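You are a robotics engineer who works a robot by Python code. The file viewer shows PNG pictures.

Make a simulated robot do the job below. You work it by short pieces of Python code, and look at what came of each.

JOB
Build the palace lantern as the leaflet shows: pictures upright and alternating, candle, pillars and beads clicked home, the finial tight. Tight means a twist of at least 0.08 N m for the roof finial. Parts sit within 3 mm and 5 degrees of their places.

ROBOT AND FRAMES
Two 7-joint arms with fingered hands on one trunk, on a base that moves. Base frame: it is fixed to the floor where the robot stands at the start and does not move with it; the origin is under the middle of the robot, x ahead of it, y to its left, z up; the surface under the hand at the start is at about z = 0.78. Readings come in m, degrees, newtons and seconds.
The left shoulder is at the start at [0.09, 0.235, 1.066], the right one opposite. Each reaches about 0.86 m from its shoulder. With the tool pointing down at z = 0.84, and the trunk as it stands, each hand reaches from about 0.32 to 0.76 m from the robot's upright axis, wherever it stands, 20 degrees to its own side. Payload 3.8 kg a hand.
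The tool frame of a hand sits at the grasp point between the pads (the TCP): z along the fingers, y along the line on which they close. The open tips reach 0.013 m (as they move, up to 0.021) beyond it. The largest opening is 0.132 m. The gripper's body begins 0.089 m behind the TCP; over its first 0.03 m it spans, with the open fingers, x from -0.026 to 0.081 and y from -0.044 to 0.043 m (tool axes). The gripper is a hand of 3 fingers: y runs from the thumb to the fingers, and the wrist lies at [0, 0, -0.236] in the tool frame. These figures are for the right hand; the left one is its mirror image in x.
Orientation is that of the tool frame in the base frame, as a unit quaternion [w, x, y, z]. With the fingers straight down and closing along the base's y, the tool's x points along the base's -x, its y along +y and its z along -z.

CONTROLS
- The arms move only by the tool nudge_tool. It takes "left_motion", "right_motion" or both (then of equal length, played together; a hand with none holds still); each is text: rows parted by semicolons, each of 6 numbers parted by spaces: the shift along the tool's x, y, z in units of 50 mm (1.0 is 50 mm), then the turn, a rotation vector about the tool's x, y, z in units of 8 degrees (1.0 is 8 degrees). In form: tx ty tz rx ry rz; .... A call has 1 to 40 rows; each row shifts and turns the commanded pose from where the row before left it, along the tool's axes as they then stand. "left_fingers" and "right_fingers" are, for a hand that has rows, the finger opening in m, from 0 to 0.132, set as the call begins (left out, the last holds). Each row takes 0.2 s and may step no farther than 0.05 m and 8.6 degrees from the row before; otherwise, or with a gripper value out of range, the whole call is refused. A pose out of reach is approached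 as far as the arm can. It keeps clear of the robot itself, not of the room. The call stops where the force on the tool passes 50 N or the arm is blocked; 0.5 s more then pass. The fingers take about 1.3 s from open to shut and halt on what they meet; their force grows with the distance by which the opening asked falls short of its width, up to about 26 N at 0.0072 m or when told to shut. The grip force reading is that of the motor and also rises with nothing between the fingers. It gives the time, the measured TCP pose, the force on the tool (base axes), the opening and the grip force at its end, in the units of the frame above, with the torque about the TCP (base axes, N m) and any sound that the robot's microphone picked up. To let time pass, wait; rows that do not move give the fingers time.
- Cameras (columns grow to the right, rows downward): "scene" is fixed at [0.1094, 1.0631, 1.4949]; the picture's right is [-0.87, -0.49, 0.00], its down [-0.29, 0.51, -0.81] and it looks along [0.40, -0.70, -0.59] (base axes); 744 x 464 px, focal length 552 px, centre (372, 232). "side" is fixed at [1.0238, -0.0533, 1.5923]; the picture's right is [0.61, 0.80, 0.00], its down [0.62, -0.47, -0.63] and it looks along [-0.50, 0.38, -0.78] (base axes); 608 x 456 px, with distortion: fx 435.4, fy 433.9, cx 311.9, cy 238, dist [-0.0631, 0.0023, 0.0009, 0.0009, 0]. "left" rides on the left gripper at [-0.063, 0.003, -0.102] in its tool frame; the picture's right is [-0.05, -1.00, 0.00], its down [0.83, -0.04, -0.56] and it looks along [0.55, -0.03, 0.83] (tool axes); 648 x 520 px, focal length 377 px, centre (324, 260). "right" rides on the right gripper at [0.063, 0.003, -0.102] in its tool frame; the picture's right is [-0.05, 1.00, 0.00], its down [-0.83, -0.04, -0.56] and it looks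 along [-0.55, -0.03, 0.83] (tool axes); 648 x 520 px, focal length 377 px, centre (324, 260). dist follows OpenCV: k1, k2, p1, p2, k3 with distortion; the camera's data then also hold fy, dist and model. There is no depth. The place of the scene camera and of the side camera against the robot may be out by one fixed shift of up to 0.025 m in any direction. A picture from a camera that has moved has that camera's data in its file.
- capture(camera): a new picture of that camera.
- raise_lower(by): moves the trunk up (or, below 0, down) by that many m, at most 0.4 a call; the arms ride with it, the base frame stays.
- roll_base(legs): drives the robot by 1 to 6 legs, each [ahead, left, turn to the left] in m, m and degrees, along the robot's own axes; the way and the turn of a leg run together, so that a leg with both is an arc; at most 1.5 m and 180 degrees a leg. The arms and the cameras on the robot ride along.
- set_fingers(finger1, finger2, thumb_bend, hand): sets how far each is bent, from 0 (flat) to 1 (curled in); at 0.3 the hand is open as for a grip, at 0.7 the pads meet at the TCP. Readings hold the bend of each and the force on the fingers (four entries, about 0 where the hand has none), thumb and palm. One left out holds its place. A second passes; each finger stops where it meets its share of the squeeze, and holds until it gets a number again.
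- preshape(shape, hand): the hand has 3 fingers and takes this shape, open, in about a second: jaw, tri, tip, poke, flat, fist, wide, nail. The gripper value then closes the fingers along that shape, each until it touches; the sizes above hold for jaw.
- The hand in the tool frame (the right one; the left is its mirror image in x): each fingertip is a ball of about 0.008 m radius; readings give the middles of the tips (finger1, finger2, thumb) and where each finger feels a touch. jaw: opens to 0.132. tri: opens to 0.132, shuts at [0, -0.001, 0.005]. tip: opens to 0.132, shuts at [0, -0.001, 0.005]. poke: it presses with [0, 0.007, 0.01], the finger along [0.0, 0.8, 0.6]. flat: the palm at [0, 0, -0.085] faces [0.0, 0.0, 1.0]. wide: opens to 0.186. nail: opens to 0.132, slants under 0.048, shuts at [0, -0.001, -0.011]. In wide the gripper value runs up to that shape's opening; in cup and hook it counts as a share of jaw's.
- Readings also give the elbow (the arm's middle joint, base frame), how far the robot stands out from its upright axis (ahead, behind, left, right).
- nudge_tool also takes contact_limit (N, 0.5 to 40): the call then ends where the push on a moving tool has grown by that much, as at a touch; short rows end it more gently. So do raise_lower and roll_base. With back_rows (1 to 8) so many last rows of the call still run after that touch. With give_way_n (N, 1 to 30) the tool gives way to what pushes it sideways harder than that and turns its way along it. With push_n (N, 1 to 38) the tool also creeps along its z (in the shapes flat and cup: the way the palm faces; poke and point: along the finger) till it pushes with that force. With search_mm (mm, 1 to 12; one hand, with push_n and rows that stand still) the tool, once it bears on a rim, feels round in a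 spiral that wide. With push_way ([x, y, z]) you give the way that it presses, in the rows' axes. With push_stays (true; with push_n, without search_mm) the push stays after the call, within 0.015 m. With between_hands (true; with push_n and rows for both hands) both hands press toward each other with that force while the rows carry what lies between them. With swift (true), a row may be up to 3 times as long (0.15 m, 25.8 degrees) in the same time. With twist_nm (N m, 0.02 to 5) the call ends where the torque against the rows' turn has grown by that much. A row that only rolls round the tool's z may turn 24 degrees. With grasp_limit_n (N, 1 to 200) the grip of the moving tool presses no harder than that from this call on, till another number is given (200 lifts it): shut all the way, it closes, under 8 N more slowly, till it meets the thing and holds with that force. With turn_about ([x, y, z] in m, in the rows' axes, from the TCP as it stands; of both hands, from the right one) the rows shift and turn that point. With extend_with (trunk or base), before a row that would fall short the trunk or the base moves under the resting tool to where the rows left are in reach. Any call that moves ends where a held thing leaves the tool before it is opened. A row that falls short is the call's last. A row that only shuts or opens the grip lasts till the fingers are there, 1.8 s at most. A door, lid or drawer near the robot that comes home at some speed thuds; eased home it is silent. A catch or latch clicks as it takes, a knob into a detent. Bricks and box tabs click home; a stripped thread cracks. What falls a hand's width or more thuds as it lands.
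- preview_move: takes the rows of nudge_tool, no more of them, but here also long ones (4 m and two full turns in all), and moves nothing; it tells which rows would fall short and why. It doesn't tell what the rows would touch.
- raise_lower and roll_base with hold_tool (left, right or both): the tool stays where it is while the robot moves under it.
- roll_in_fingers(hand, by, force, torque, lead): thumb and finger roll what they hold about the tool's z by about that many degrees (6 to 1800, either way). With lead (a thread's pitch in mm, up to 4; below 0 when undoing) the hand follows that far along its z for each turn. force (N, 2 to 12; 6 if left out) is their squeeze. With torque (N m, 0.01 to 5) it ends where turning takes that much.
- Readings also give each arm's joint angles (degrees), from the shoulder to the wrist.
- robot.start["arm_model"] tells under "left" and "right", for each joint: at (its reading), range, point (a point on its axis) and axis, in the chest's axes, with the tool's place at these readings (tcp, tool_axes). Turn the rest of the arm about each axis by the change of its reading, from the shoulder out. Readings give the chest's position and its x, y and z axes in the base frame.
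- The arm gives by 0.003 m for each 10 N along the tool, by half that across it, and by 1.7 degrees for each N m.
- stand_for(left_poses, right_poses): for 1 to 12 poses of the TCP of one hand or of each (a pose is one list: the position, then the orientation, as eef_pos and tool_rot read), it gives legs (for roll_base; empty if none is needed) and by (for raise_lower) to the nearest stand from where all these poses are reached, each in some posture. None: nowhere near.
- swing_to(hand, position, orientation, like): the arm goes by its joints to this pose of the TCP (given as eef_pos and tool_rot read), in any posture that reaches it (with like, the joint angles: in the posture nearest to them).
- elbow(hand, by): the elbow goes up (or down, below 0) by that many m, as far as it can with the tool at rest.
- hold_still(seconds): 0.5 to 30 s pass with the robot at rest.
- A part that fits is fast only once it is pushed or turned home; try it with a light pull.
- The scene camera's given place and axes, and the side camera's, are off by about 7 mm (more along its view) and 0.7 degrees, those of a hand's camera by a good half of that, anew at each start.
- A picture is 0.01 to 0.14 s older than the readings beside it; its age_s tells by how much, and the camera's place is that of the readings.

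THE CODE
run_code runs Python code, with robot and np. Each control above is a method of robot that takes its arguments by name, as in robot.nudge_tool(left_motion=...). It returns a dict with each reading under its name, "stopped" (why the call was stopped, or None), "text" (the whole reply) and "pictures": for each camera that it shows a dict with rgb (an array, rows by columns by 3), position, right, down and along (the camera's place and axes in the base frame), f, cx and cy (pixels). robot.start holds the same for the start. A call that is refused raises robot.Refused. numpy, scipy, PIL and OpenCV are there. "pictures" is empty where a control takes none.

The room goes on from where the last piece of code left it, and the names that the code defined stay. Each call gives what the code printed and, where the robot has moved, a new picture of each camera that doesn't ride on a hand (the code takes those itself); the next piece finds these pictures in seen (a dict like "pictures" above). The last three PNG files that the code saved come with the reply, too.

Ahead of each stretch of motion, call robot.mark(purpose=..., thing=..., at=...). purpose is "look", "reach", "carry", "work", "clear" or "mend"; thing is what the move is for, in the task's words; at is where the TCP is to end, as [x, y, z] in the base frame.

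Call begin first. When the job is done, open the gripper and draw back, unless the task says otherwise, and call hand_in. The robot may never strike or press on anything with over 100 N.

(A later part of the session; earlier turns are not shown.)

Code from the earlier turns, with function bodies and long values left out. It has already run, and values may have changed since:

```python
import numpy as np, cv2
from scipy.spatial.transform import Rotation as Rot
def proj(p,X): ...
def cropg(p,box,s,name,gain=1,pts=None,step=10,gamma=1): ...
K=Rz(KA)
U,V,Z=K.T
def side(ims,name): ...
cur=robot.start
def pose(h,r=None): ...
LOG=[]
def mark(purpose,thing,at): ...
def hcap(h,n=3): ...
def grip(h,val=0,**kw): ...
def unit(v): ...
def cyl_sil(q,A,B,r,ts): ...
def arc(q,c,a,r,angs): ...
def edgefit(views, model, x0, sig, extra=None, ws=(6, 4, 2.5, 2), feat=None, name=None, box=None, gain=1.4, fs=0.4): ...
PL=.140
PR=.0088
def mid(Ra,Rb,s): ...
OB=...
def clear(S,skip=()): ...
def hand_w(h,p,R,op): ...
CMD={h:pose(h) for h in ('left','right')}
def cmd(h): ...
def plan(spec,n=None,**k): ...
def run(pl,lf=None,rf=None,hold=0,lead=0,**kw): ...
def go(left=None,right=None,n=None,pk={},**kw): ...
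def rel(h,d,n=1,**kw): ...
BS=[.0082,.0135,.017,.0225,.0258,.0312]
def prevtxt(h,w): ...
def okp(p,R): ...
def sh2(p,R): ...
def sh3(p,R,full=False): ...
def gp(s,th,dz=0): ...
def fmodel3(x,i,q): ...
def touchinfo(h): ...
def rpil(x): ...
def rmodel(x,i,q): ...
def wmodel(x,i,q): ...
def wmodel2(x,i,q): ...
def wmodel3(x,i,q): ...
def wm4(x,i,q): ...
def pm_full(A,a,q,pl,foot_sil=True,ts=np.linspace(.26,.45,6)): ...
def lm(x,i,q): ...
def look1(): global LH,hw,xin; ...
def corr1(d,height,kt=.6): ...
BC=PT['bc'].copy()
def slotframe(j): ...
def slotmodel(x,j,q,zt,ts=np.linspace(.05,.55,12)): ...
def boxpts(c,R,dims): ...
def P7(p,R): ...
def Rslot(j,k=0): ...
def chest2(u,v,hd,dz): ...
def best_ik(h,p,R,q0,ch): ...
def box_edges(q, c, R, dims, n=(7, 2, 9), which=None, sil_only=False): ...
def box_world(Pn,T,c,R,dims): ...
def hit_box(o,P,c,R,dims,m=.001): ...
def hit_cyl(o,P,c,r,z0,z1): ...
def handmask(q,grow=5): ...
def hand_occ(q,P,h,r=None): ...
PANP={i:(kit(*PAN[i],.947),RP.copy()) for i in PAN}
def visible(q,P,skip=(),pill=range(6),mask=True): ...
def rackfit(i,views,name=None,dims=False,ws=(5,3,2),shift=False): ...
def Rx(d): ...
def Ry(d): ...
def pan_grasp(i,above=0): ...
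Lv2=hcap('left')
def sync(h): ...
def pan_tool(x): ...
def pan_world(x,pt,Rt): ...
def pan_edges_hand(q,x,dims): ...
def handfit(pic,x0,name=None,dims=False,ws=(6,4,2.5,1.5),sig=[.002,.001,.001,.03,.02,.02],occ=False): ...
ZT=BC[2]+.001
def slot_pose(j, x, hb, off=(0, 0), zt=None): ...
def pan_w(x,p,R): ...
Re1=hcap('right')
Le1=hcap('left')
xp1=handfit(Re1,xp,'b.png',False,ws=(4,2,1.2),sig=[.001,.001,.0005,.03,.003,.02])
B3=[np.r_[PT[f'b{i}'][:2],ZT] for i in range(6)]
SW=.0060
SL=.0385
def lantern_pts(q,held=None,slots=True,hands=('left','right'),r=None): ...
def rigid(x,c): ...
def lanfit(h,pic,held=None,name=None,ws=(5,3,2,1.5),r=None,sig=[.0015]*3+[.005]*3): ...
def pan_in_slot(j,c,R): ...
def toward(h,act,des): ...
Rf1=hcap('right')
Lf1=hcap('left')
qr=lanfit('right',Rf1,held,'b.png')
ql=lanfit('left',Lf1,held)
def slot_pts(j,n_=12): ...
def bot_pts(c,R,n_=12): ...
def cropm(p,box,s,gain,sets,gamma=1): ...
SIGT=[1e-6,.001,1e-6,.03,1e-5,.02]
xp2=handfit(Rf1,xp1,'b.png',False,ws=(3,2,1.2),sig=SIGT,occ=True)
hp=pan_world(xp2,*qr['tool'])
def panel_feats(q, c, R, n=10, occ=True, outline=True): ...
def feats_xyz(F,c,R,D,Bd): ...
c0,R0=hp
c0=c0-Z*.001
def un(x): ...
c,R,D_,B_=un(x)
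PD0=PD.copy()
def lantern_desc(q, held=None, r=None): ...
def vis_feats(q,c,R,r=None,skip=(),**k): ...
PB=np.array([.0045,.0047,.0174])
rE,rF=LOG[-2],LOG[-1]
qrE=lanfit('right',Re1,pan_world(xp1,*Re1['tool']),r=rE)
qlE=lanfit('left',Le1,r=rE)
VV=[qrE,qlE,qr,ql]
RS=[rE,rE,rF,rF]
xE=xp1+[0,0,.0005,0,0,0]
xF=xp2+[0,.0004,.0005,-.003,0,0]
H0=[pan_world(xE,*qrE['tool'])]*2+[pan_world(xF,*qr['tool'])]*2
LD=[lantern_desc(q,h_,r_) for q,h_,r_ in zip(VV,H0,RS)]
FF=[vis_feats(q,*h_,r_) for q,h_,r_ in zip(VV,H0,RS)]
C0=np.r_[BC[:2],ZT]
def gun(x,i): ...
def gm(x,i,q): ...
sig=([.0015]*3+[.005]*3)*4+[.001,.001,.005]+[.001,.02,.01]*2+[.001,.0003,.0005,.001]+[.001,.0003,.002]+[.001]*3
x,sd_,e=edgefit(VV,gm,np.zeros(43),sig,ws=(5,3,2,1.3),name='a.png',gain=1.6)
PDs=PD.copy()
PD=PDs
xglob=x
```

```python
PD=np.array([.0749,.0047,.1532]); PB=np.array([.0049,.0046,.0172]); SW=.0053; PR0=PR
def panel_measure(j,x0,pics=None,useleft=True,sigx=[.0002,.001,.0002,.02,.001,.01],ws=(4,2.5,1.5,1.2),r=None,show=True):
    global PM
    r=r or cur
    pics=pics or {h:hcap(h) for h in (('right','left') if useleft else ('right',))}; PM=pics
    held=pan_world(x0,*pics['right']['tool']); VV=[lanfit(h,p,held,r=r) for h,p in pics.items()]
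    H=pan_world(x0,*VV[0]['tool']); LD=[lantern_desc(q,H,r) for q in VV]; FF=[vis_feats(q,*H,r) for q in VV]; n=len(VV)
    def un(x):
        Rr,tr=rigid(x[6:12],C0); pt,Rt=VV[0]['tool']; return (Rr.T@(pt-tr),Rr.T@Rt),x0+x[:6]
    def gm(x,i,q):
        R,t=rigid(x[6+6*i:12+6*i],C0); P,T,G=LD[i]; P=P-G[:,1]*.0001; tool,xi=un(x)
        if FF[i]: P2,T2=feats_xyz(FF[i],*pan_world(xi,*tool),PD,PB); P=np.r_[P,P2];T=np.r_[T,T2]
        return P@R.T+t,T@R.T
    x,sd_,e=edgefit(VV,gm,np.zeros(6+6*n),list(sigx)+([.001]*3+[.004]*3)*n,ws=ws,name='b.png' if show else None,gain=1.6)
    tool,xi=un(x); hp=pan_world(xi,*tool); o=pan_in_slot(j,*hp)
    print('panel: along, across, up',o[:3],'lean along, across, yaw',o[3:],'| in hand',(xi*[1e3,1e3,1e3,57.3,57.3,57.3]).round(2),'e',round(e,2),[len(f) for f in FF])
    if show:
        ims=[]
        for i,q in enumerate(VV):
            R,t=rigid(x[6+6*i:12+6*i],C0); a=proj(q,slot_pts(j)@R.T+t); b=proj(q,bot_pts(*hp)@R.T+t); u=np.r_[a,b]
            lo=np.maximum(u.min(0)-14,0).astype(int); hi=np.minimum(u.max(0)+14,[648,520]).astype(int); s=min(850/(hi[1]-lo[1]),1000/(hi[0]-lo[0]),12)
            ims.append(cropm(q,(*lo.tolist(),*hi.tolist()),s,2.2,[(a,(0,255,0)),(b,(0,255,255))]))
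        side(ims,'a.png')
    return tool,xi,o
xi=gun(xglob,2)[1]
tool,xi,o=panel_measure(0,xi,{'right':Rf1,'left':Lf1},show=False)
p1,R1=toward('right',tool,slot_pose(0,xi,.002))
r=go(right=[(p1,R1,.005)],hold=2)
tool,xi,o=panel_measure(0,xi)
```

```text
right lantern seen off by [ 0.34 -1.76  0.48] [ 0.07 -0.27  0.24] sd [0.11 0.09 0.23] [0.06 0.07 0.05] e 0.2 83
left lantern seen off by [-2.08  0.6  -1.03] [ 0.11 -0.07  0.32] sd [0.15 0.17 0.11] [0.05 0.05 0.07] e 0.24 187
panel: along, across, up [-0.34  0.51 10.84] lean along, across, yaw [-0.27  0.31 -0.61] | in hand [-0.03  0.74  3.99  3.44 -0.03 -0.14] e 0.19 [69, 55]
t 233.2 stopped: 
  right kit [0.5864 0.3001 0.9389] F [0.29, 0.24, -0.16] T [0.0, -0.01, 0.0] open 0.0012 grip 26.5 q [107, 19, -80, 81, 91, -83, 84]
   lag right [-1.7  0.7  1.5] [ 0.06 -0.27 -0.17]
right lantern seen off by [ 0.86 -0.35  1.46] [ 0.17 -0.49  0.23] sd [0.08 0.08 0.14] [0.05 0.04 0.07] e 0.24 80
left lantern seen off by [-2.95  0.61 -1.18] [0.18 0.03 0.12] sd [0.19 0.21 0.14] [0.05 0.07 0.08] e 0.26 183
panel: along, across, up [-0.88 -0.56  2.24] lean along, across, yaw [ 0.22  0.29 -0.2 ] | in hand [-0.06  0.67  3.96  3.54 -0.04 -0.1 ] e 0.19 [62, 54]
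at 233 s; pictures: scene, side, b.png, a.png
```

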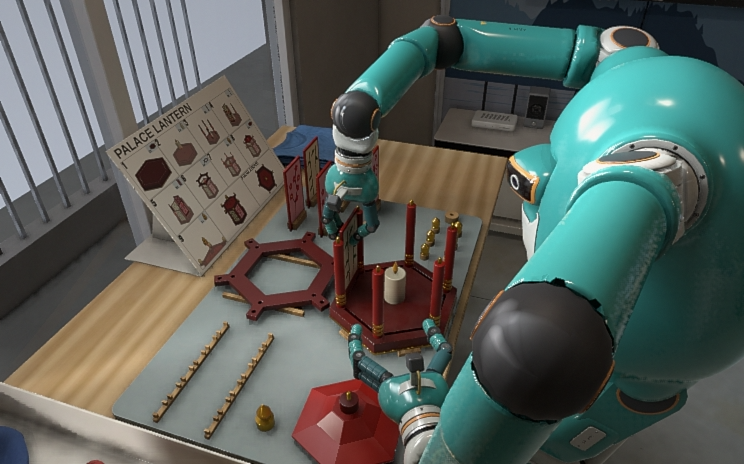

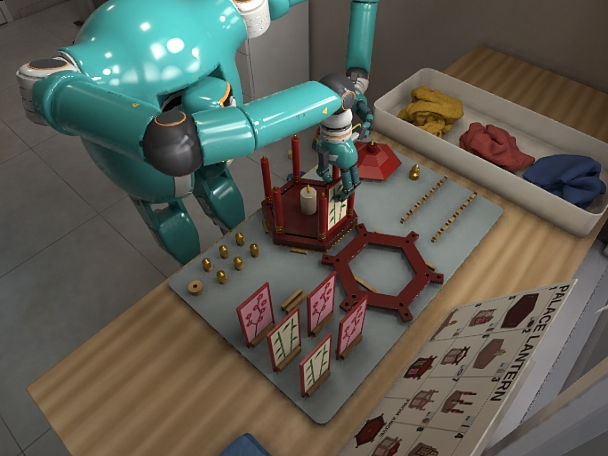

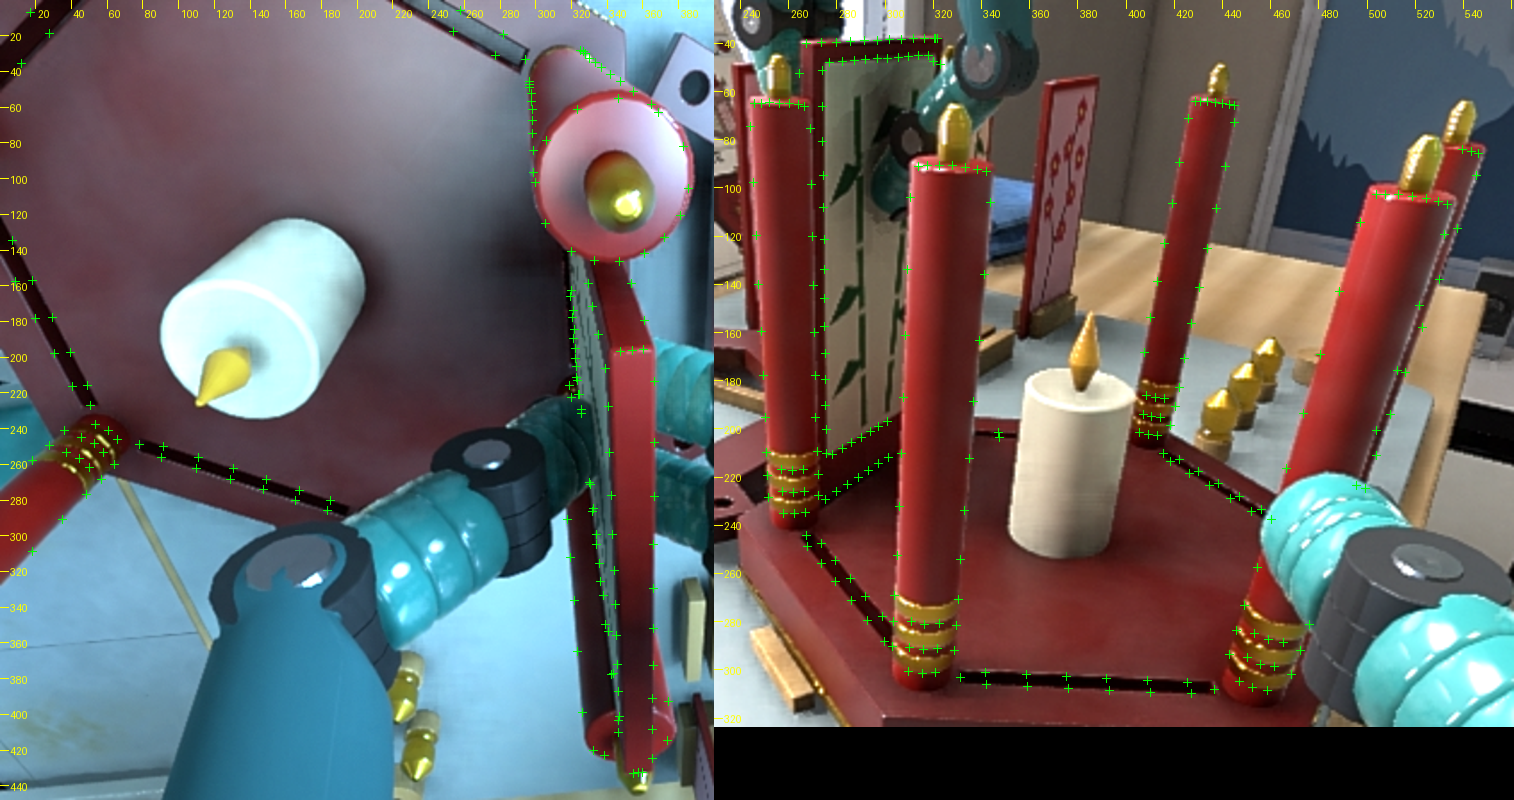

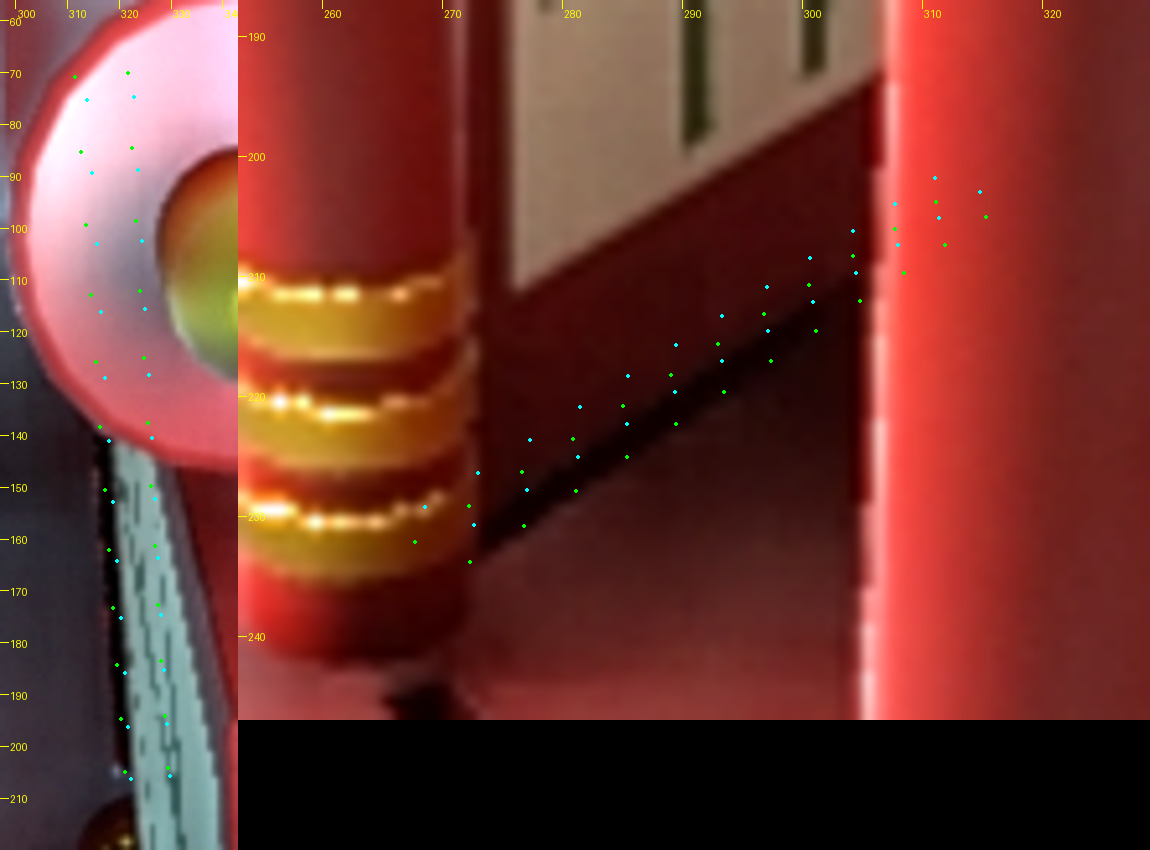

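```python
def slot_enter(j,tool,xi,depth=.015,lim=2.,k=.85):
    pc,Rc=cmd('right'); h0=pan_in_slot(j,*pan_world(xi,*tool))[2]*1e-3
    p1,R1=toward('right',tool,slot_pose(j,xi,h0)); p1=pc+(p1-pc)*k; R1=mid(Rc,R1,k)
    hs=[min(h0,.0018),.0005,-.001,-.003]+list(np.arange(-.006,-depth-1e-4,-.003))
    mark('carry','panel',p1+[0,0,-.011-h0]); z0=pc[2]
    r=run({'right':[(p1+[0,0,h-h0],R1) for h in hs]},contact_limit=lim)
    print('commanded foot height',round((h0+CMD['right'][0][2]-z0)*1e3,1)); return r
r=slot_enter(0,tool,xi); touchinfo('right')
tool,xi,o=panel_measure(0,xi)
```

```text
t 235.3 stopped: 
  right kit [0.5858 0.3014 0.9206] F [0.1, -0.6, -1.1] T [0.0, -0.02, 0.01] open 0.0012 grip 25.9 q [105, 18, -81, 80, 90, -82, 84]
   lag right [-2.3  1.6  0.4] [ 0.07 -0.05 -0.02]
commanded foot height -15.0
right open 0.0012 forces [12.1, 12.2, 0.0, 0.0, 24.2, 0.1] 
 tips [[11.8, 7.2, 5.0], [-12.8, 8.1, 3.7], [-0.1, -7.8, 3.2]] 
 touch [[10.9, 3.0, 4.8], [-11.6, 3.3, 4.9], [0.1, -2.3, 3.8]]
right lantern seen off by [0.33 0.81 0.88] [ 0.33 -0.42  0.13] sd [0.1  0.16 0.14] [0.08 0.06 0.05] e 0.3 76
left lantern seen off by [-2.45  0.69 -1.43] [ 0.21 -0.05  0.25] sd [0.15 0.17 0.11] [0.05 0.06 0.07] e 0.26 182
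panel: along, across, up [ -0.57   0.26 -15.19] lean along, across, yaw [ 0.32 -0.11 -0.07] | in hand [ 0.28  0.72  3.47  3.44 -0.1  -0.05] e 0.22 [52, 55]
at 235 s; pictures: scene, side, b.png, a.png
```

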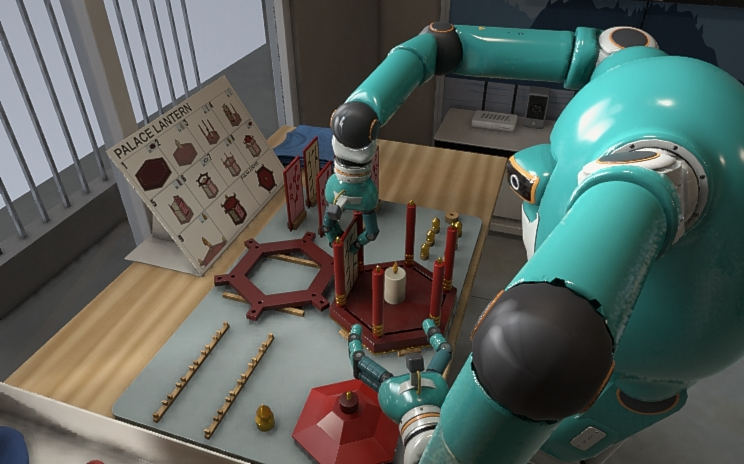

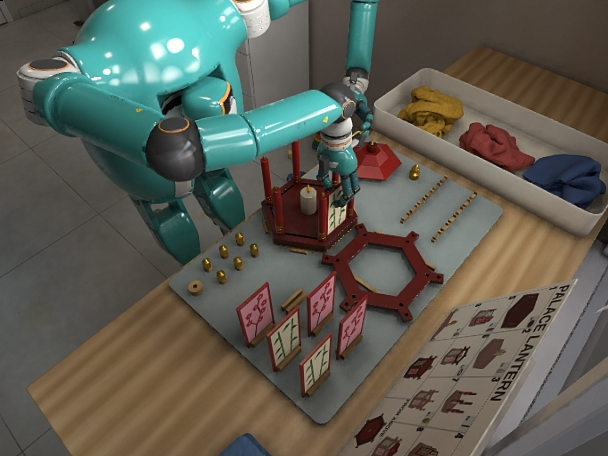

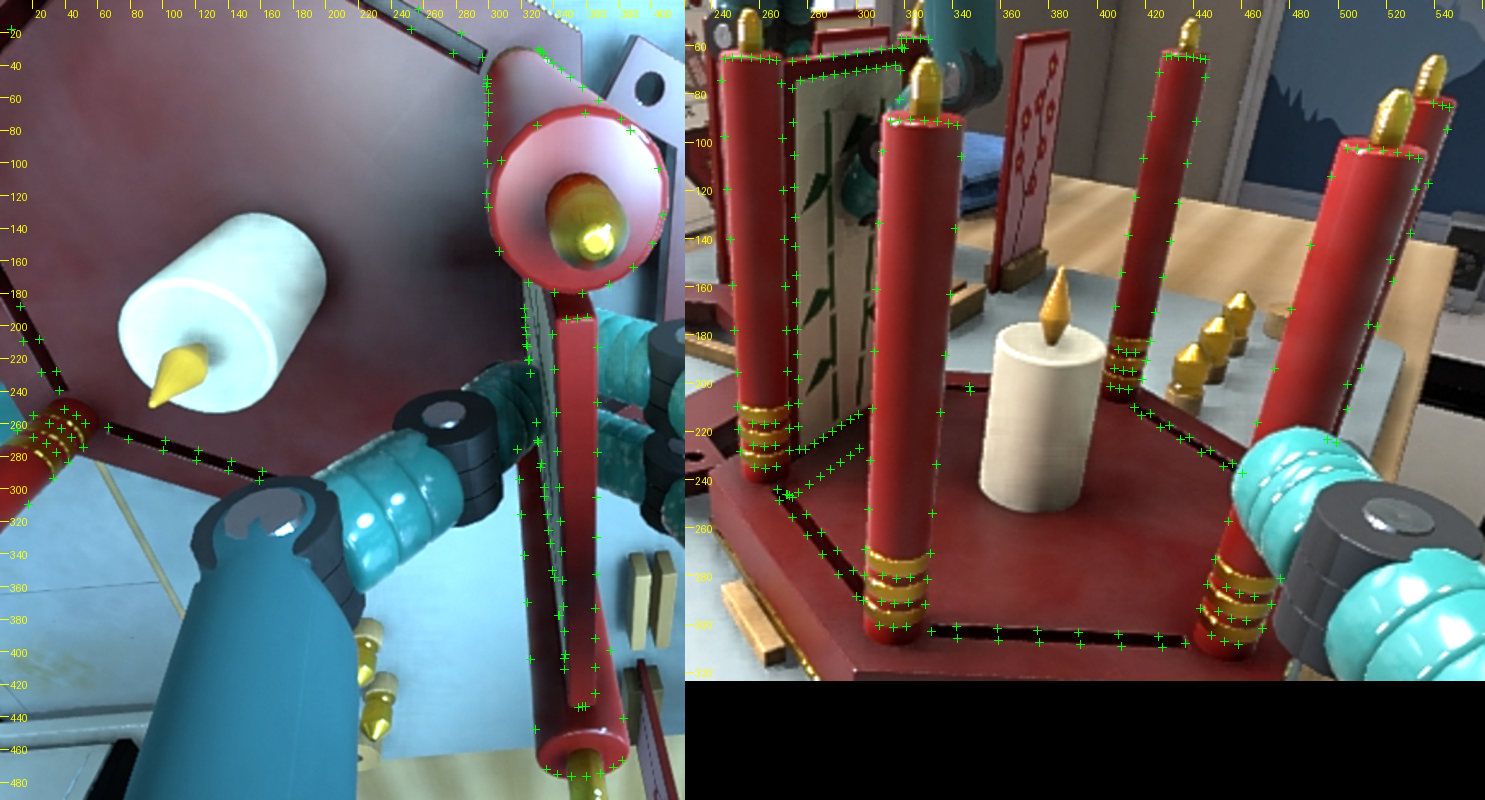

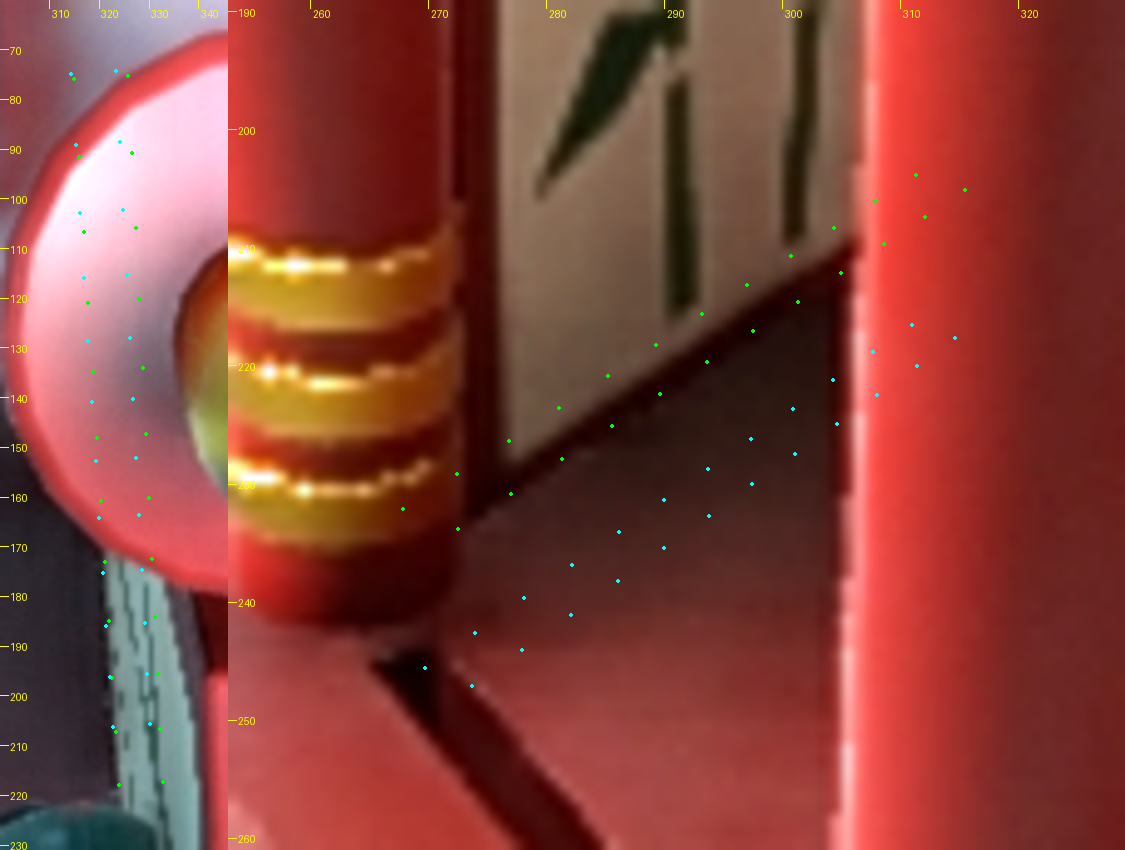

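```python
r=rel('right',[0,0,-.0045],3,contact_limit=2)
tool,xi,o=panel_measure(0,xi,show=False); touchinfo('right')
```

```text
t 236.3 stopped: stopped in row 3 (right hand): the force on the tool changed by as much as was asked; the commanded pose now l
  right kit [0.5859 0.3015 0.9206] F [-0.3, 0.9, 0.1] T [0.03, 0.0, 0.01] open 0.0012 grip 26.0 q [105, 18, -81, 80, 90, -82, 84]
   lag right [-2.3  1.7  0.4] [ 0.07 -0.05 -0.02]
right lantern seen off by [0.39 0.86 0.95] [ 0.33 -0.47  0.11] sd [0.1  0.13 0.13] [0.06 0.06 0.05] e 0.26 76
left lantern seen off by [-2.01  0.39 -0.94] [ 0.07 -0.09  0.32] sd [0.18 0.2  0.13] [0.06 0.06 0.08] e 0.26 181
panel: along, across, up [  0.15   0.69 -15.3 ] lean along, across, yaw [ 0.15 -0.19  0.11] | in hand [ 0.4   0.72  3.29  3.41 -0.1   0.01] e 0.22 [50, 55]
right open 0.0012 forces [12.1, 12.5, 0.0, 0.1, 24.6, 0.1] 
 tips [[11.8, 7.2, 5.0], [-12.8, 8.1, 3.7], [-0.1, -7.8, 3.2]] 
 touch [[11.0, 3.2, 5.0], [-12.3, 2.5, 4.4], [-0.1, -2.3, 3.8]]
at 236 s; pictures: scene, side
```

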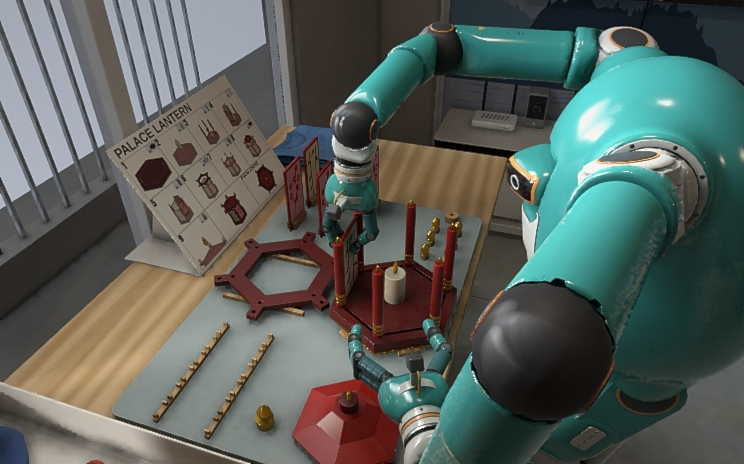

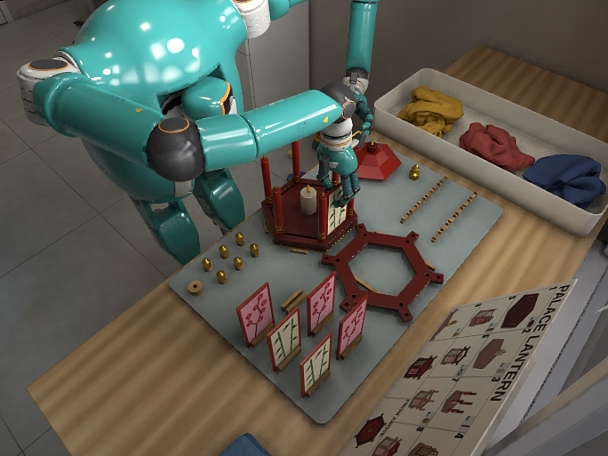

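```python
def blend_sync(h,k=.6):
    (pc,Rc),(pm,Rm)=cmd(h),pose(h); CMD[h]=(pc+(pm-pc)*k,mid(Rc,Rm,k*.5))
def boxob(c,R,D):
    ck=K.T@(c-R[:,2]*D[2]/2); Rk=K.T@R
    return lambda P:np.linalg.norm(np.maximum(np.abs((P-ck)@Rk)-D/2,0),axis=1)
def placed(j):
    c,n,t=slotframe(j); t=t if t@V>0 else -t; PANP[('s',j)]=(np.r_[c[:2],ZT-.0155+PD[2]],np.c_[t,np.cross(Z,t),Z]); OB[f'S{j}']=boxob(*PANP[('s',j)],PD)
def next_panel(j,i,run_=True):
    blend_sync('right'); pc,Rc=cmd('right'); p,R=pan_grasp(i)
    up=np.r_[pc[:2],1.003]; hv=np.r_[p[:2],.985]; m=up+(hv-up)*.55; m[2]=1.008
    w=[(up,Rc,.04),(m,mid(Rc,R,.7)),(hv,R),(p+[0,0,.02],R,.035),(p,R,.02)]
    n,t=prevtxt('right',w); print(n,t); pl=plan({'right':w},blend=.02)
    print('least clearance',min((clear(hand_w('right',*a,.022),(f'P{i}',f'S{j}')) for a in pl['right'])))
    if run_:
        assert 'fall short' not in t
        mark('clear','panel',up); robot.mark(purpose='reach',thing='bamboo panel' if i in (1,5,6) else 'plum panel',at=[round(float(v),4) for v in p])
        return run(pl,rf=.022,lead=3)
placed(0); PRE=-3.4
r=next_panel(0,5)
Rb5=hcap('right'); Lg=hcap('left')
xb=handfit(Rb5,np.array([0,-.0005,.004,np.radians(3.4),0,0]),'b.png',False,ws=(14,8,4,2,1.5),sig=[.002,.002,.0005,.02,.003,.02])
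side([cropg(Rb5,(0,0,648,520),1.2,None,1.5,step=50),cropg(Lg,(220,30,420,300),2.6,None,1.5,step=50)],'a.png')
```

```text
14 every row is in reach
least clearance (9, 'P4')
t 240.9 stopped: 
  right kit [ 0.7189 -0.0042  0.9077] F [0.1, 0.9, 0.3] T [-0.01, 0.04, -0.04] open 0.0227 grip 0.0 q [91, 52, -77, 78, 90, -81, 45]
   lag right [-1.4 -0.2 -0.3] [ 0.08 -0.11  0.  ]
in hand mm [-0.22  0.5   4.9 ] deg [ 3.39 -0.13  0.18] dims [ 74.9   4.7 153.2] sd [0.11 0.06 0.14] [0.06 0.06 0.1 ] e 0.15 50
at 241 s; pictures: scene, side, b.png, a.png
```

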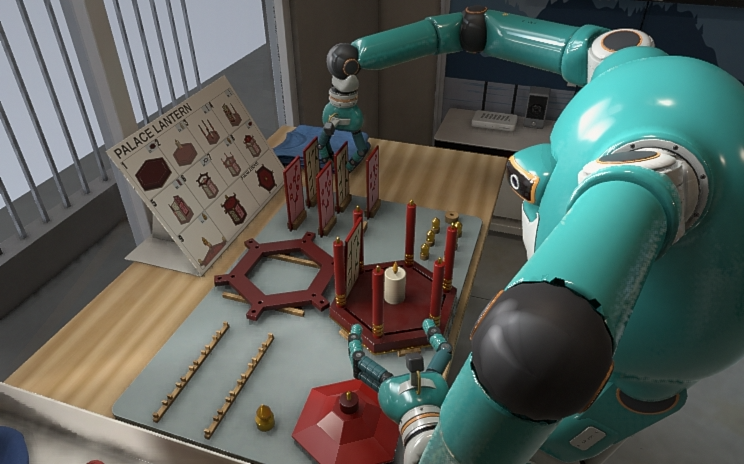

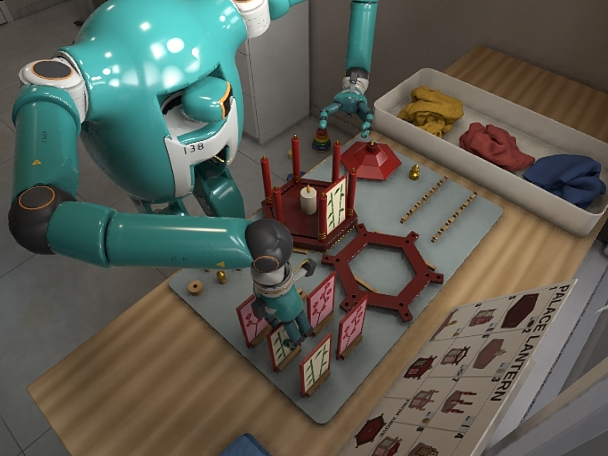

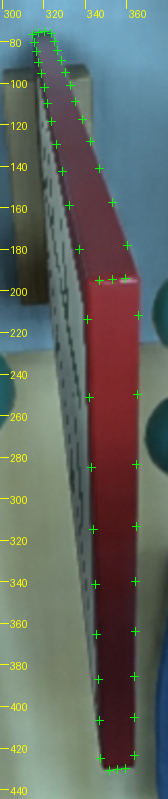

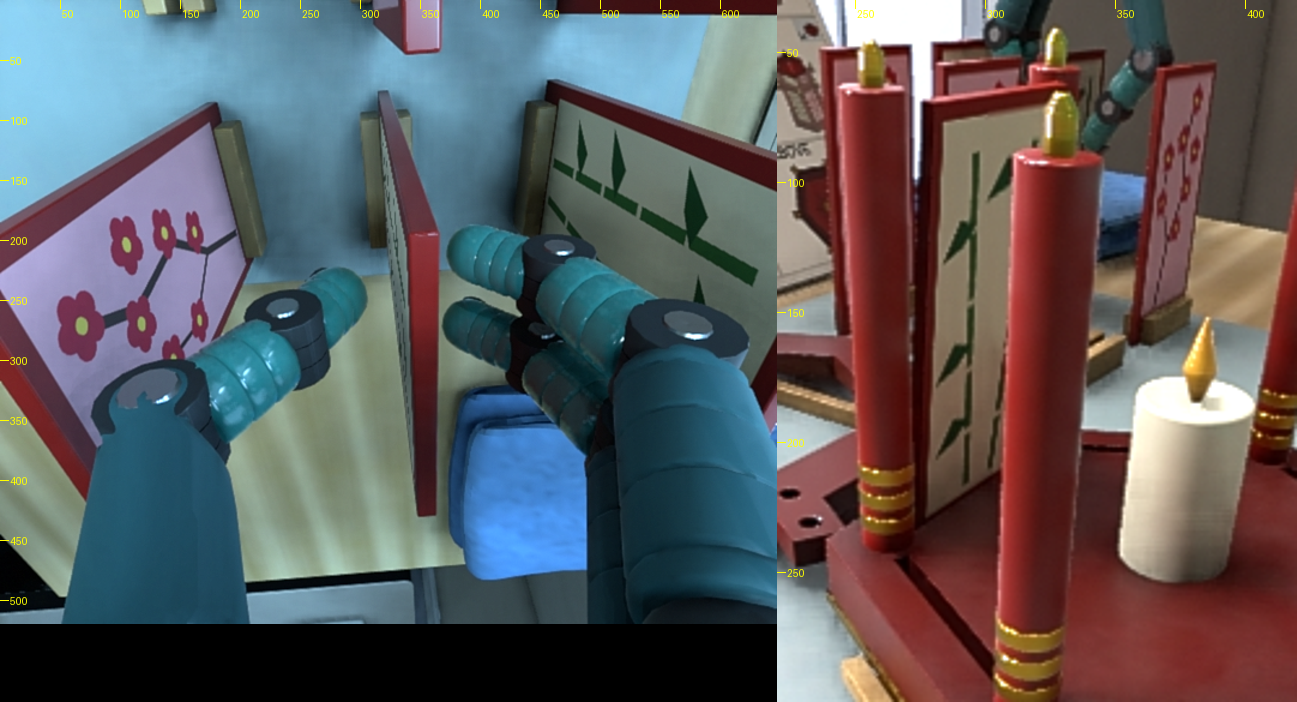

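```python
def placed_fit(j,views,lean0=0,name='a.png',ws=(8,5,3,1.5),r=None):
    c,n,t=slotframe(j); t=t if t@V>0 else -t; R0=np.c_[t,np.cross(Z,t),Z]; b0=np.r_[c[:2],ZT-.0155]; sg=np.sign(R0[:,1]@n)
    def un(x):
        R=R0@Rot.from_rotvec([-sg*x[3],x[4],x[5]]).as_matrix(); piv=b0+Z*.008+R0@x[:3]; return piv+R[:,2]*(PD[2]-.008),R
    x0=np.r_[0,0,0,np.radians(lean0),0,0]; FF=[]
    for q in views:
        F=vis_feats(q,*un(x0),r,skip=(('s',j),)); P=feats_xyz(F,*un(x0),PD,PB)[0] if F else np.zeros((0,3)); FF.append([f for f,p in zip(F,P) if p[2]>ZT+.001])
    views=[q for q,F in zip(views,FF) if len(F)>3]; FF=[F for F in FF if len(F)>3]
    x,sd_,e=edgefit(views,lambda x,i,q:feats_xyz(FF[i],*un(x),PD,PB),x0,[.0005,.0001,.001,.05,.002,.002],ws=ws,name=name,gain=1.6)
    c_,R_=un(x); print(f'slot {j}: lean outward {np.degrees(x[3]):.2f} deg (sd {np.degrees(sd_[3]):.2f}), along {x[0]*1e3:.1f}, depth {15.5-x[2]*1e3:.1f}, middle off by {(c_-R_[:,2]*PD[2]/2-b0)@n*1e3:.2f} mm',round(e,2),[len(F) for F in FF]); return c_,R_
PANP[('s',0)]=(PANP[('s',0)][0]-U*.007,PANP[('s',0)][1]@Rx(-3))
ql=lanfit('left',Lg)
PANP[('s',0)]=placed_fit(0,[ql],-3)
cropg(Lv2,(80,120,300,260),6,'b.png',3,gamma=.8)
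```

```text
left lantern seen off by [-1.88  0.19 -1.25] [ 0.03 -0.07  0.35] sd [0.16 0.2  0.12] [0.06 0.06 0.06] e 0.25 185
slot 0: lean outward -3.20 deg (sd 0.31), along -0.7, depth 15.6, middle off by -3.77 mm 0.22 [44]
at 241 s; pictures: a.png, b.png
```

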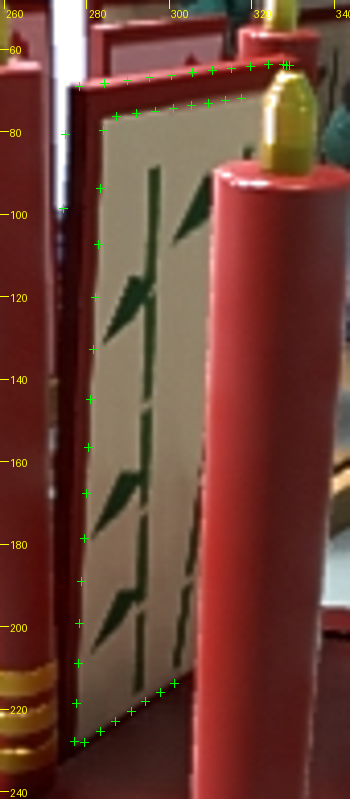

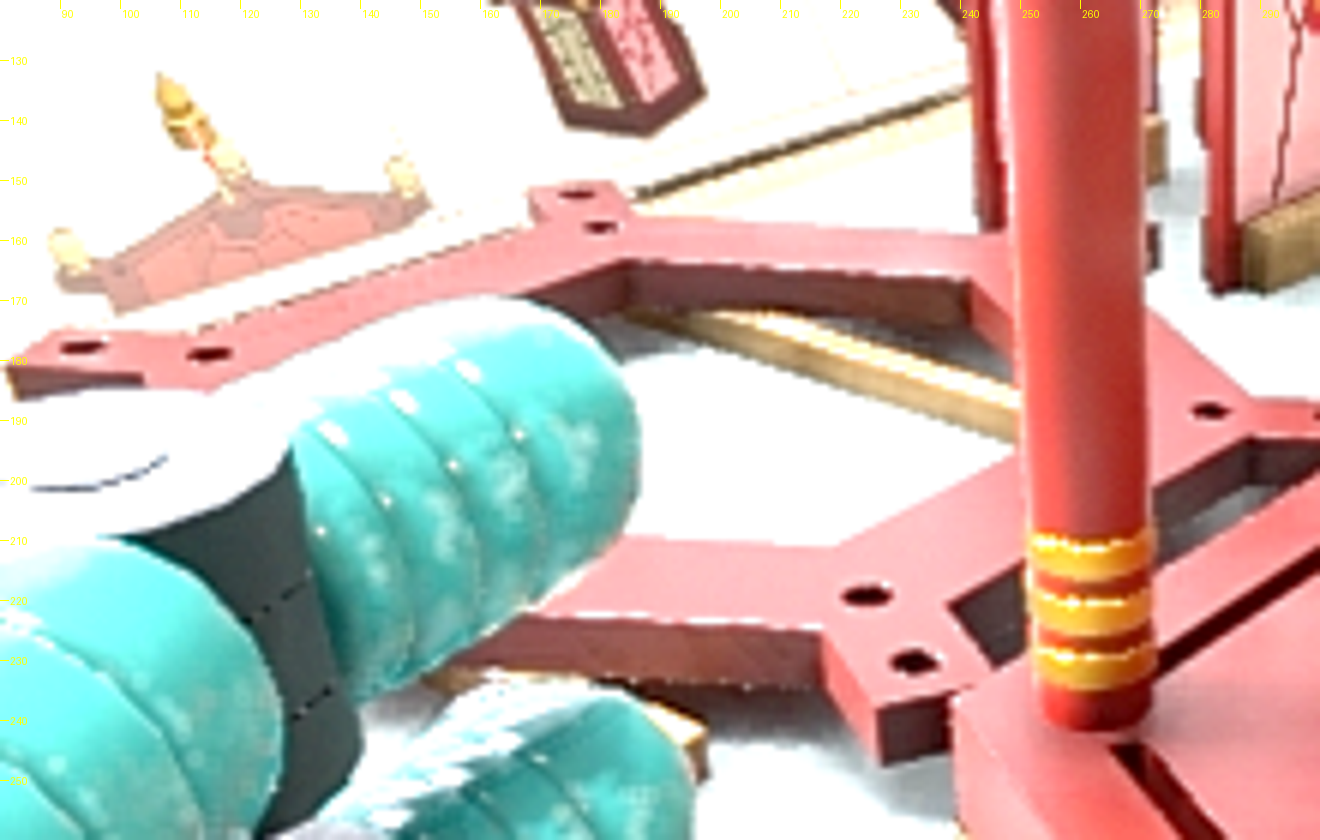

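```python
def carry_panel(i,j,x0,inward=0,run_=True):
    pc,Rc=cmd('right'); pT,RT=slot_pose(j,x0,.163); z1=pc[2]+.158
    p1=np.r_[pc[:2],z1]-U*inward; m=p1+(pT-p1)*.45; m[2]=pT[2]+.014
    w=[(pc+[0,0,.025],Rc,.02),(p1,Rc),(m,mid(Rc,RT,.5)),(pT+[0,0,.009],RT),(pT,RT,.012)]
    n,t=prevtxt('right',w); pl=plan({'right':w},blend=.025); print(n,t)
    print('least clearance: panel',min(clear(pan_w(x0,*a),(f'P{i}',)) for a in pl['right']),'hand',min(clear(hand_w('right',*a,.004),(f'P{i}',)) for a in pl['right'][3:]))
    if run_:
        assert 'fall short' not in t
        mark('carry','bamboo panel' if i in (1,5,6) else 'plum panel',slot_pose(j,x0,-.0155)[0])
        OB.pop(f'P{i}',None); PANP.pop(i,None)
        return run(pl,hold=1)
OB['S0']=boxob(*PANP[('s',0)],PD)
r=grip('right',0); touchinfo('right')
Rc5=hcap('right'); xc=handfit(Rc5,xb,None,False,ws=(6,3,2,1.5),sig=[.0005,.002,.0005,.02,.003,.02])
r=carry_panel(5,4,xc)
tool,xi,o=panel_measure(4,xc,sigx=[.0005,.001,.0005,.03,.002,.01],ws=(6,4,2.5,1.5,1.2))
```

```text
t 242.6 stopped: 
  right kit [ 0.7189 -0.0042  0.9081] F [-0.11, -0.08, 0.04] T [0.0, -0.02, 0.0] open 0.0017 grip 25.9 q [91, 52, -77, 78, 90, -81, 45]
right open 0.0017 forces [12.2, 11.0, 0.0, 0.0, 22.8, 0.1] 
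 tips [[12.4, 8.3, 4.8], [-12.4, 7.9, 4.3], [-0.5, -8.6, 3.5]] 
 touch [[10.7, 2.7, 4.8], [-12.3, 2.7, 3.9], [-0.6, -2.0, 3.7]]
in hand mm [-0.26  0.5   4.73] deg [ 3.34 -0.17 -0.54] dims [ 74.9   4.7 153.2] sd [0.11 0.05 0.13] [0.08 0.06 0.12] e 0.18 50
14 every row is in reach
least clearance: panel (13, 'pil3') hand (95, 'P2')
t 245.8 stopped: 
  right kit [0.4562 0.2253 1.0993] F [1.0, 0.6, 0.2] T [0.01, 0.02, 0.0] open 0.0014 grip 26.2 q [116, 38, -63, 113, 110, -94, 43]
   lag right [-0.5 -0.7  0.3] [-0.05  0.2  -0.05]
right lantern seen off by [ 0.99 -1.29  1.5 ] [ 0.1  -0.21  0.08] sd [0.13 0.15 0.24] [0.1  0.08 0.05] e 0.25 128
left lantern seen off by [-2.42  0.83 -1.28] [ 0.25 -0.04  0.31] sd [0.15 0.19 0.12] [0.06 0.06 0.06] e 0.25 185
panel: along, across, up [  0.71   1.64 162.27] lean along, across, yaw [ 0.28 -1.41  0.24] | in hand [-0.35  0.7   4.53  4.4  -0.68 -0.99] e 0.21 [99, 29]
at 246 s; pictures: scene, side, b.png, a.png
```

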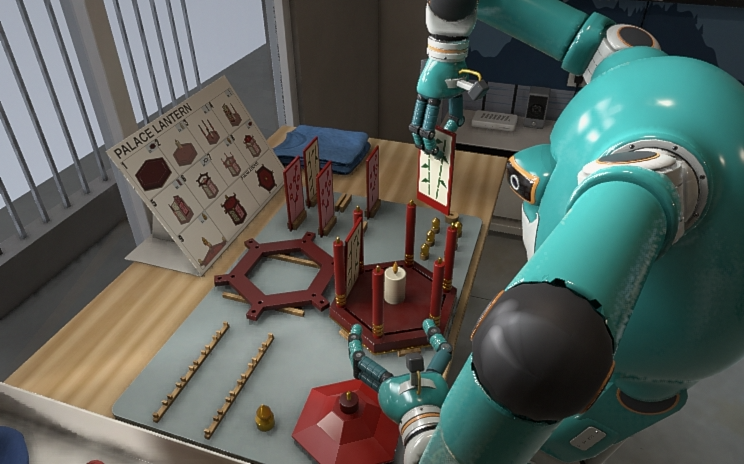

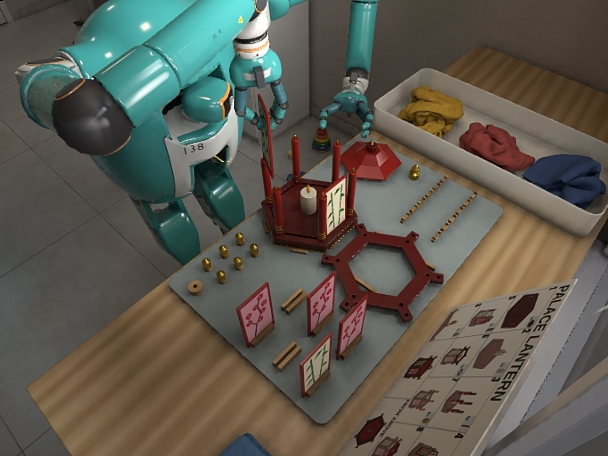

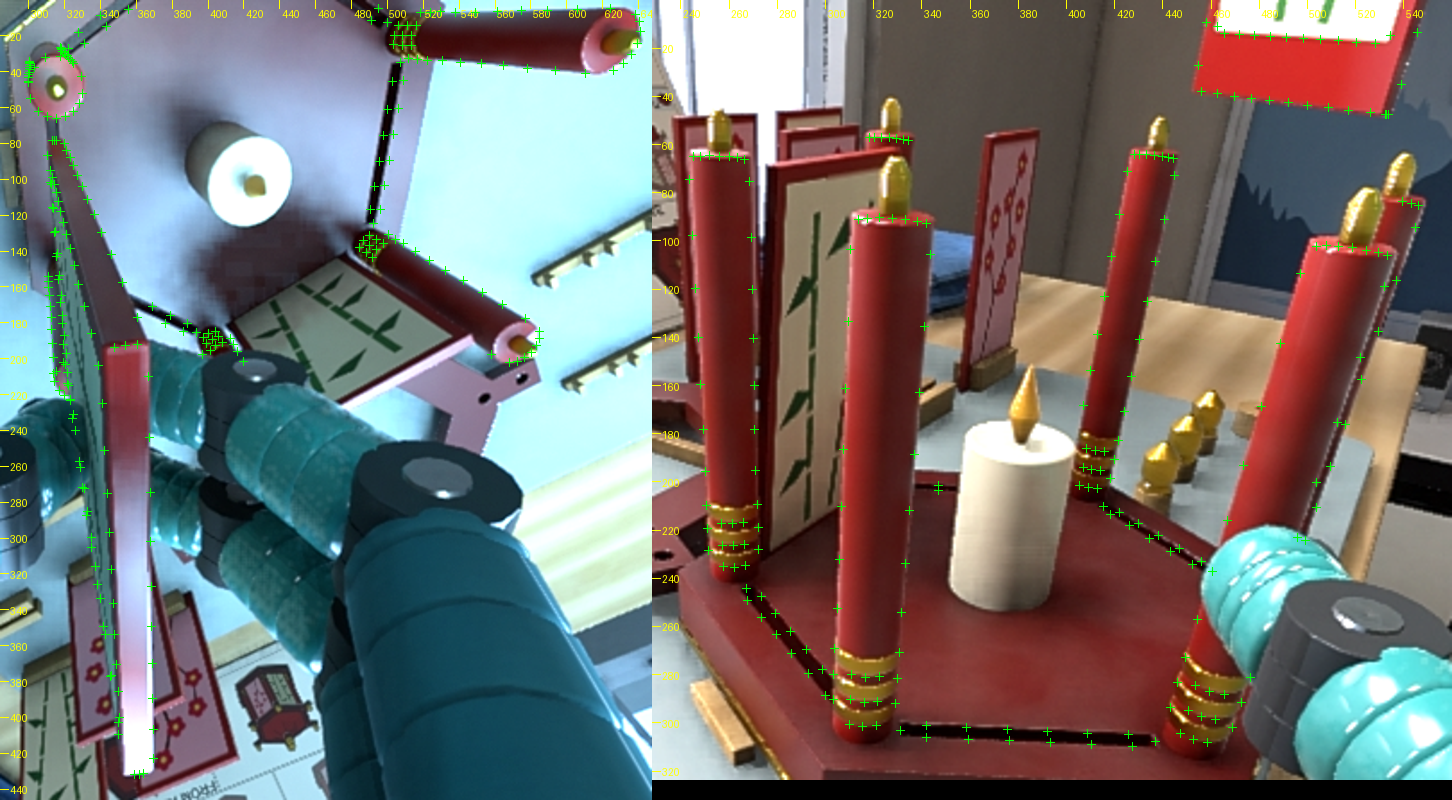

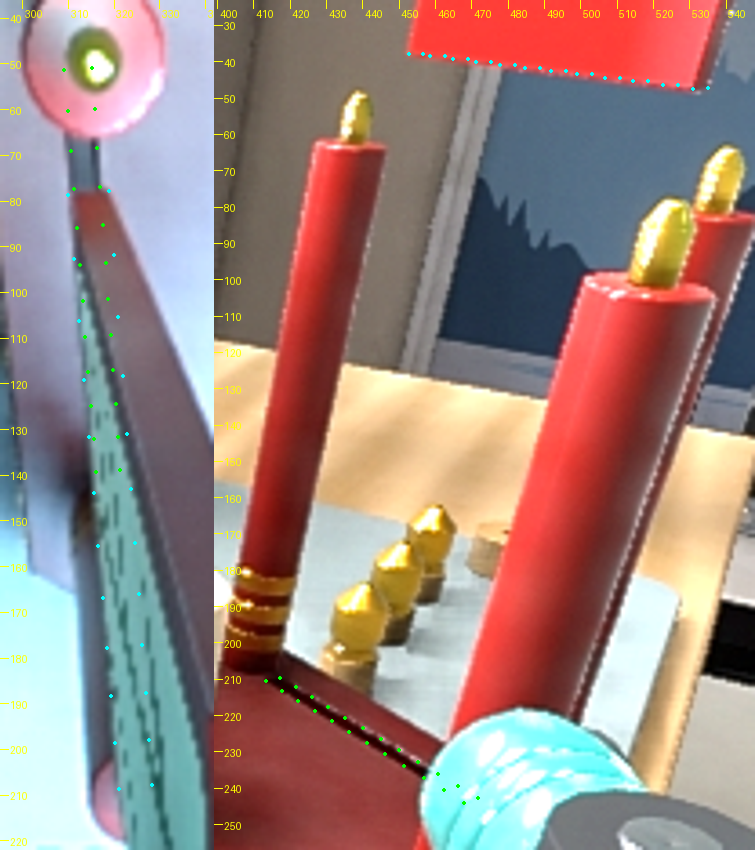

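```python
def descend_panel(j,tool,xi,hb=.003):
    p1,R1=toward('right',tool,slot_pose(j,xi,.152)); p2,R2_=toward('right',tool,slot_pose(j,xi,hb))
    return go(right=[(p1,R1,.01),(p2+[0,0,.02],R2_,.035),(p2,R2_,.012)],hold=2,pk=dict(blend=.005))
r=descend_panel(4,tool,xi)
tool,xi,o=panel_measure(4,xi)
```

```text
t 247.9 stopped: 
  right kit [0.4575 0.2252 0.9398] F [-0.16, -0.17, -0.3] T [0.0, -0.01, 0.0] open 0.0014 grip 25.3 q [101, 35, -77, 121, 88, -82, 48]
   lag right [0.3 0.8 0.1] [-0.16  0.07  0.17]
right lantern seen off by [ 1.3  -0.74  1.5 ] [-0.18  0.13 -0.01] sd [0.16 0.14 0.27] [0.06 0.06 0.05] e 0.23 67
left lantern seen off by [-2.29  0.64 -0.94] [ 0.1  -0.02  0.27] sd [0.19 0.18 0.12] [0.06 0.06 0.08] e 0.24 164
panel: along, across, up [-0.37  0.46  2.59] lean along, across, yaw [0.21 0.01 0.13] | in hand [-0.35  0.54  4.41  4.71 -0.73 -0.71] e 0.19 [62, 50]
at 248 s; pictures: scene, side, b.png, a.png
```

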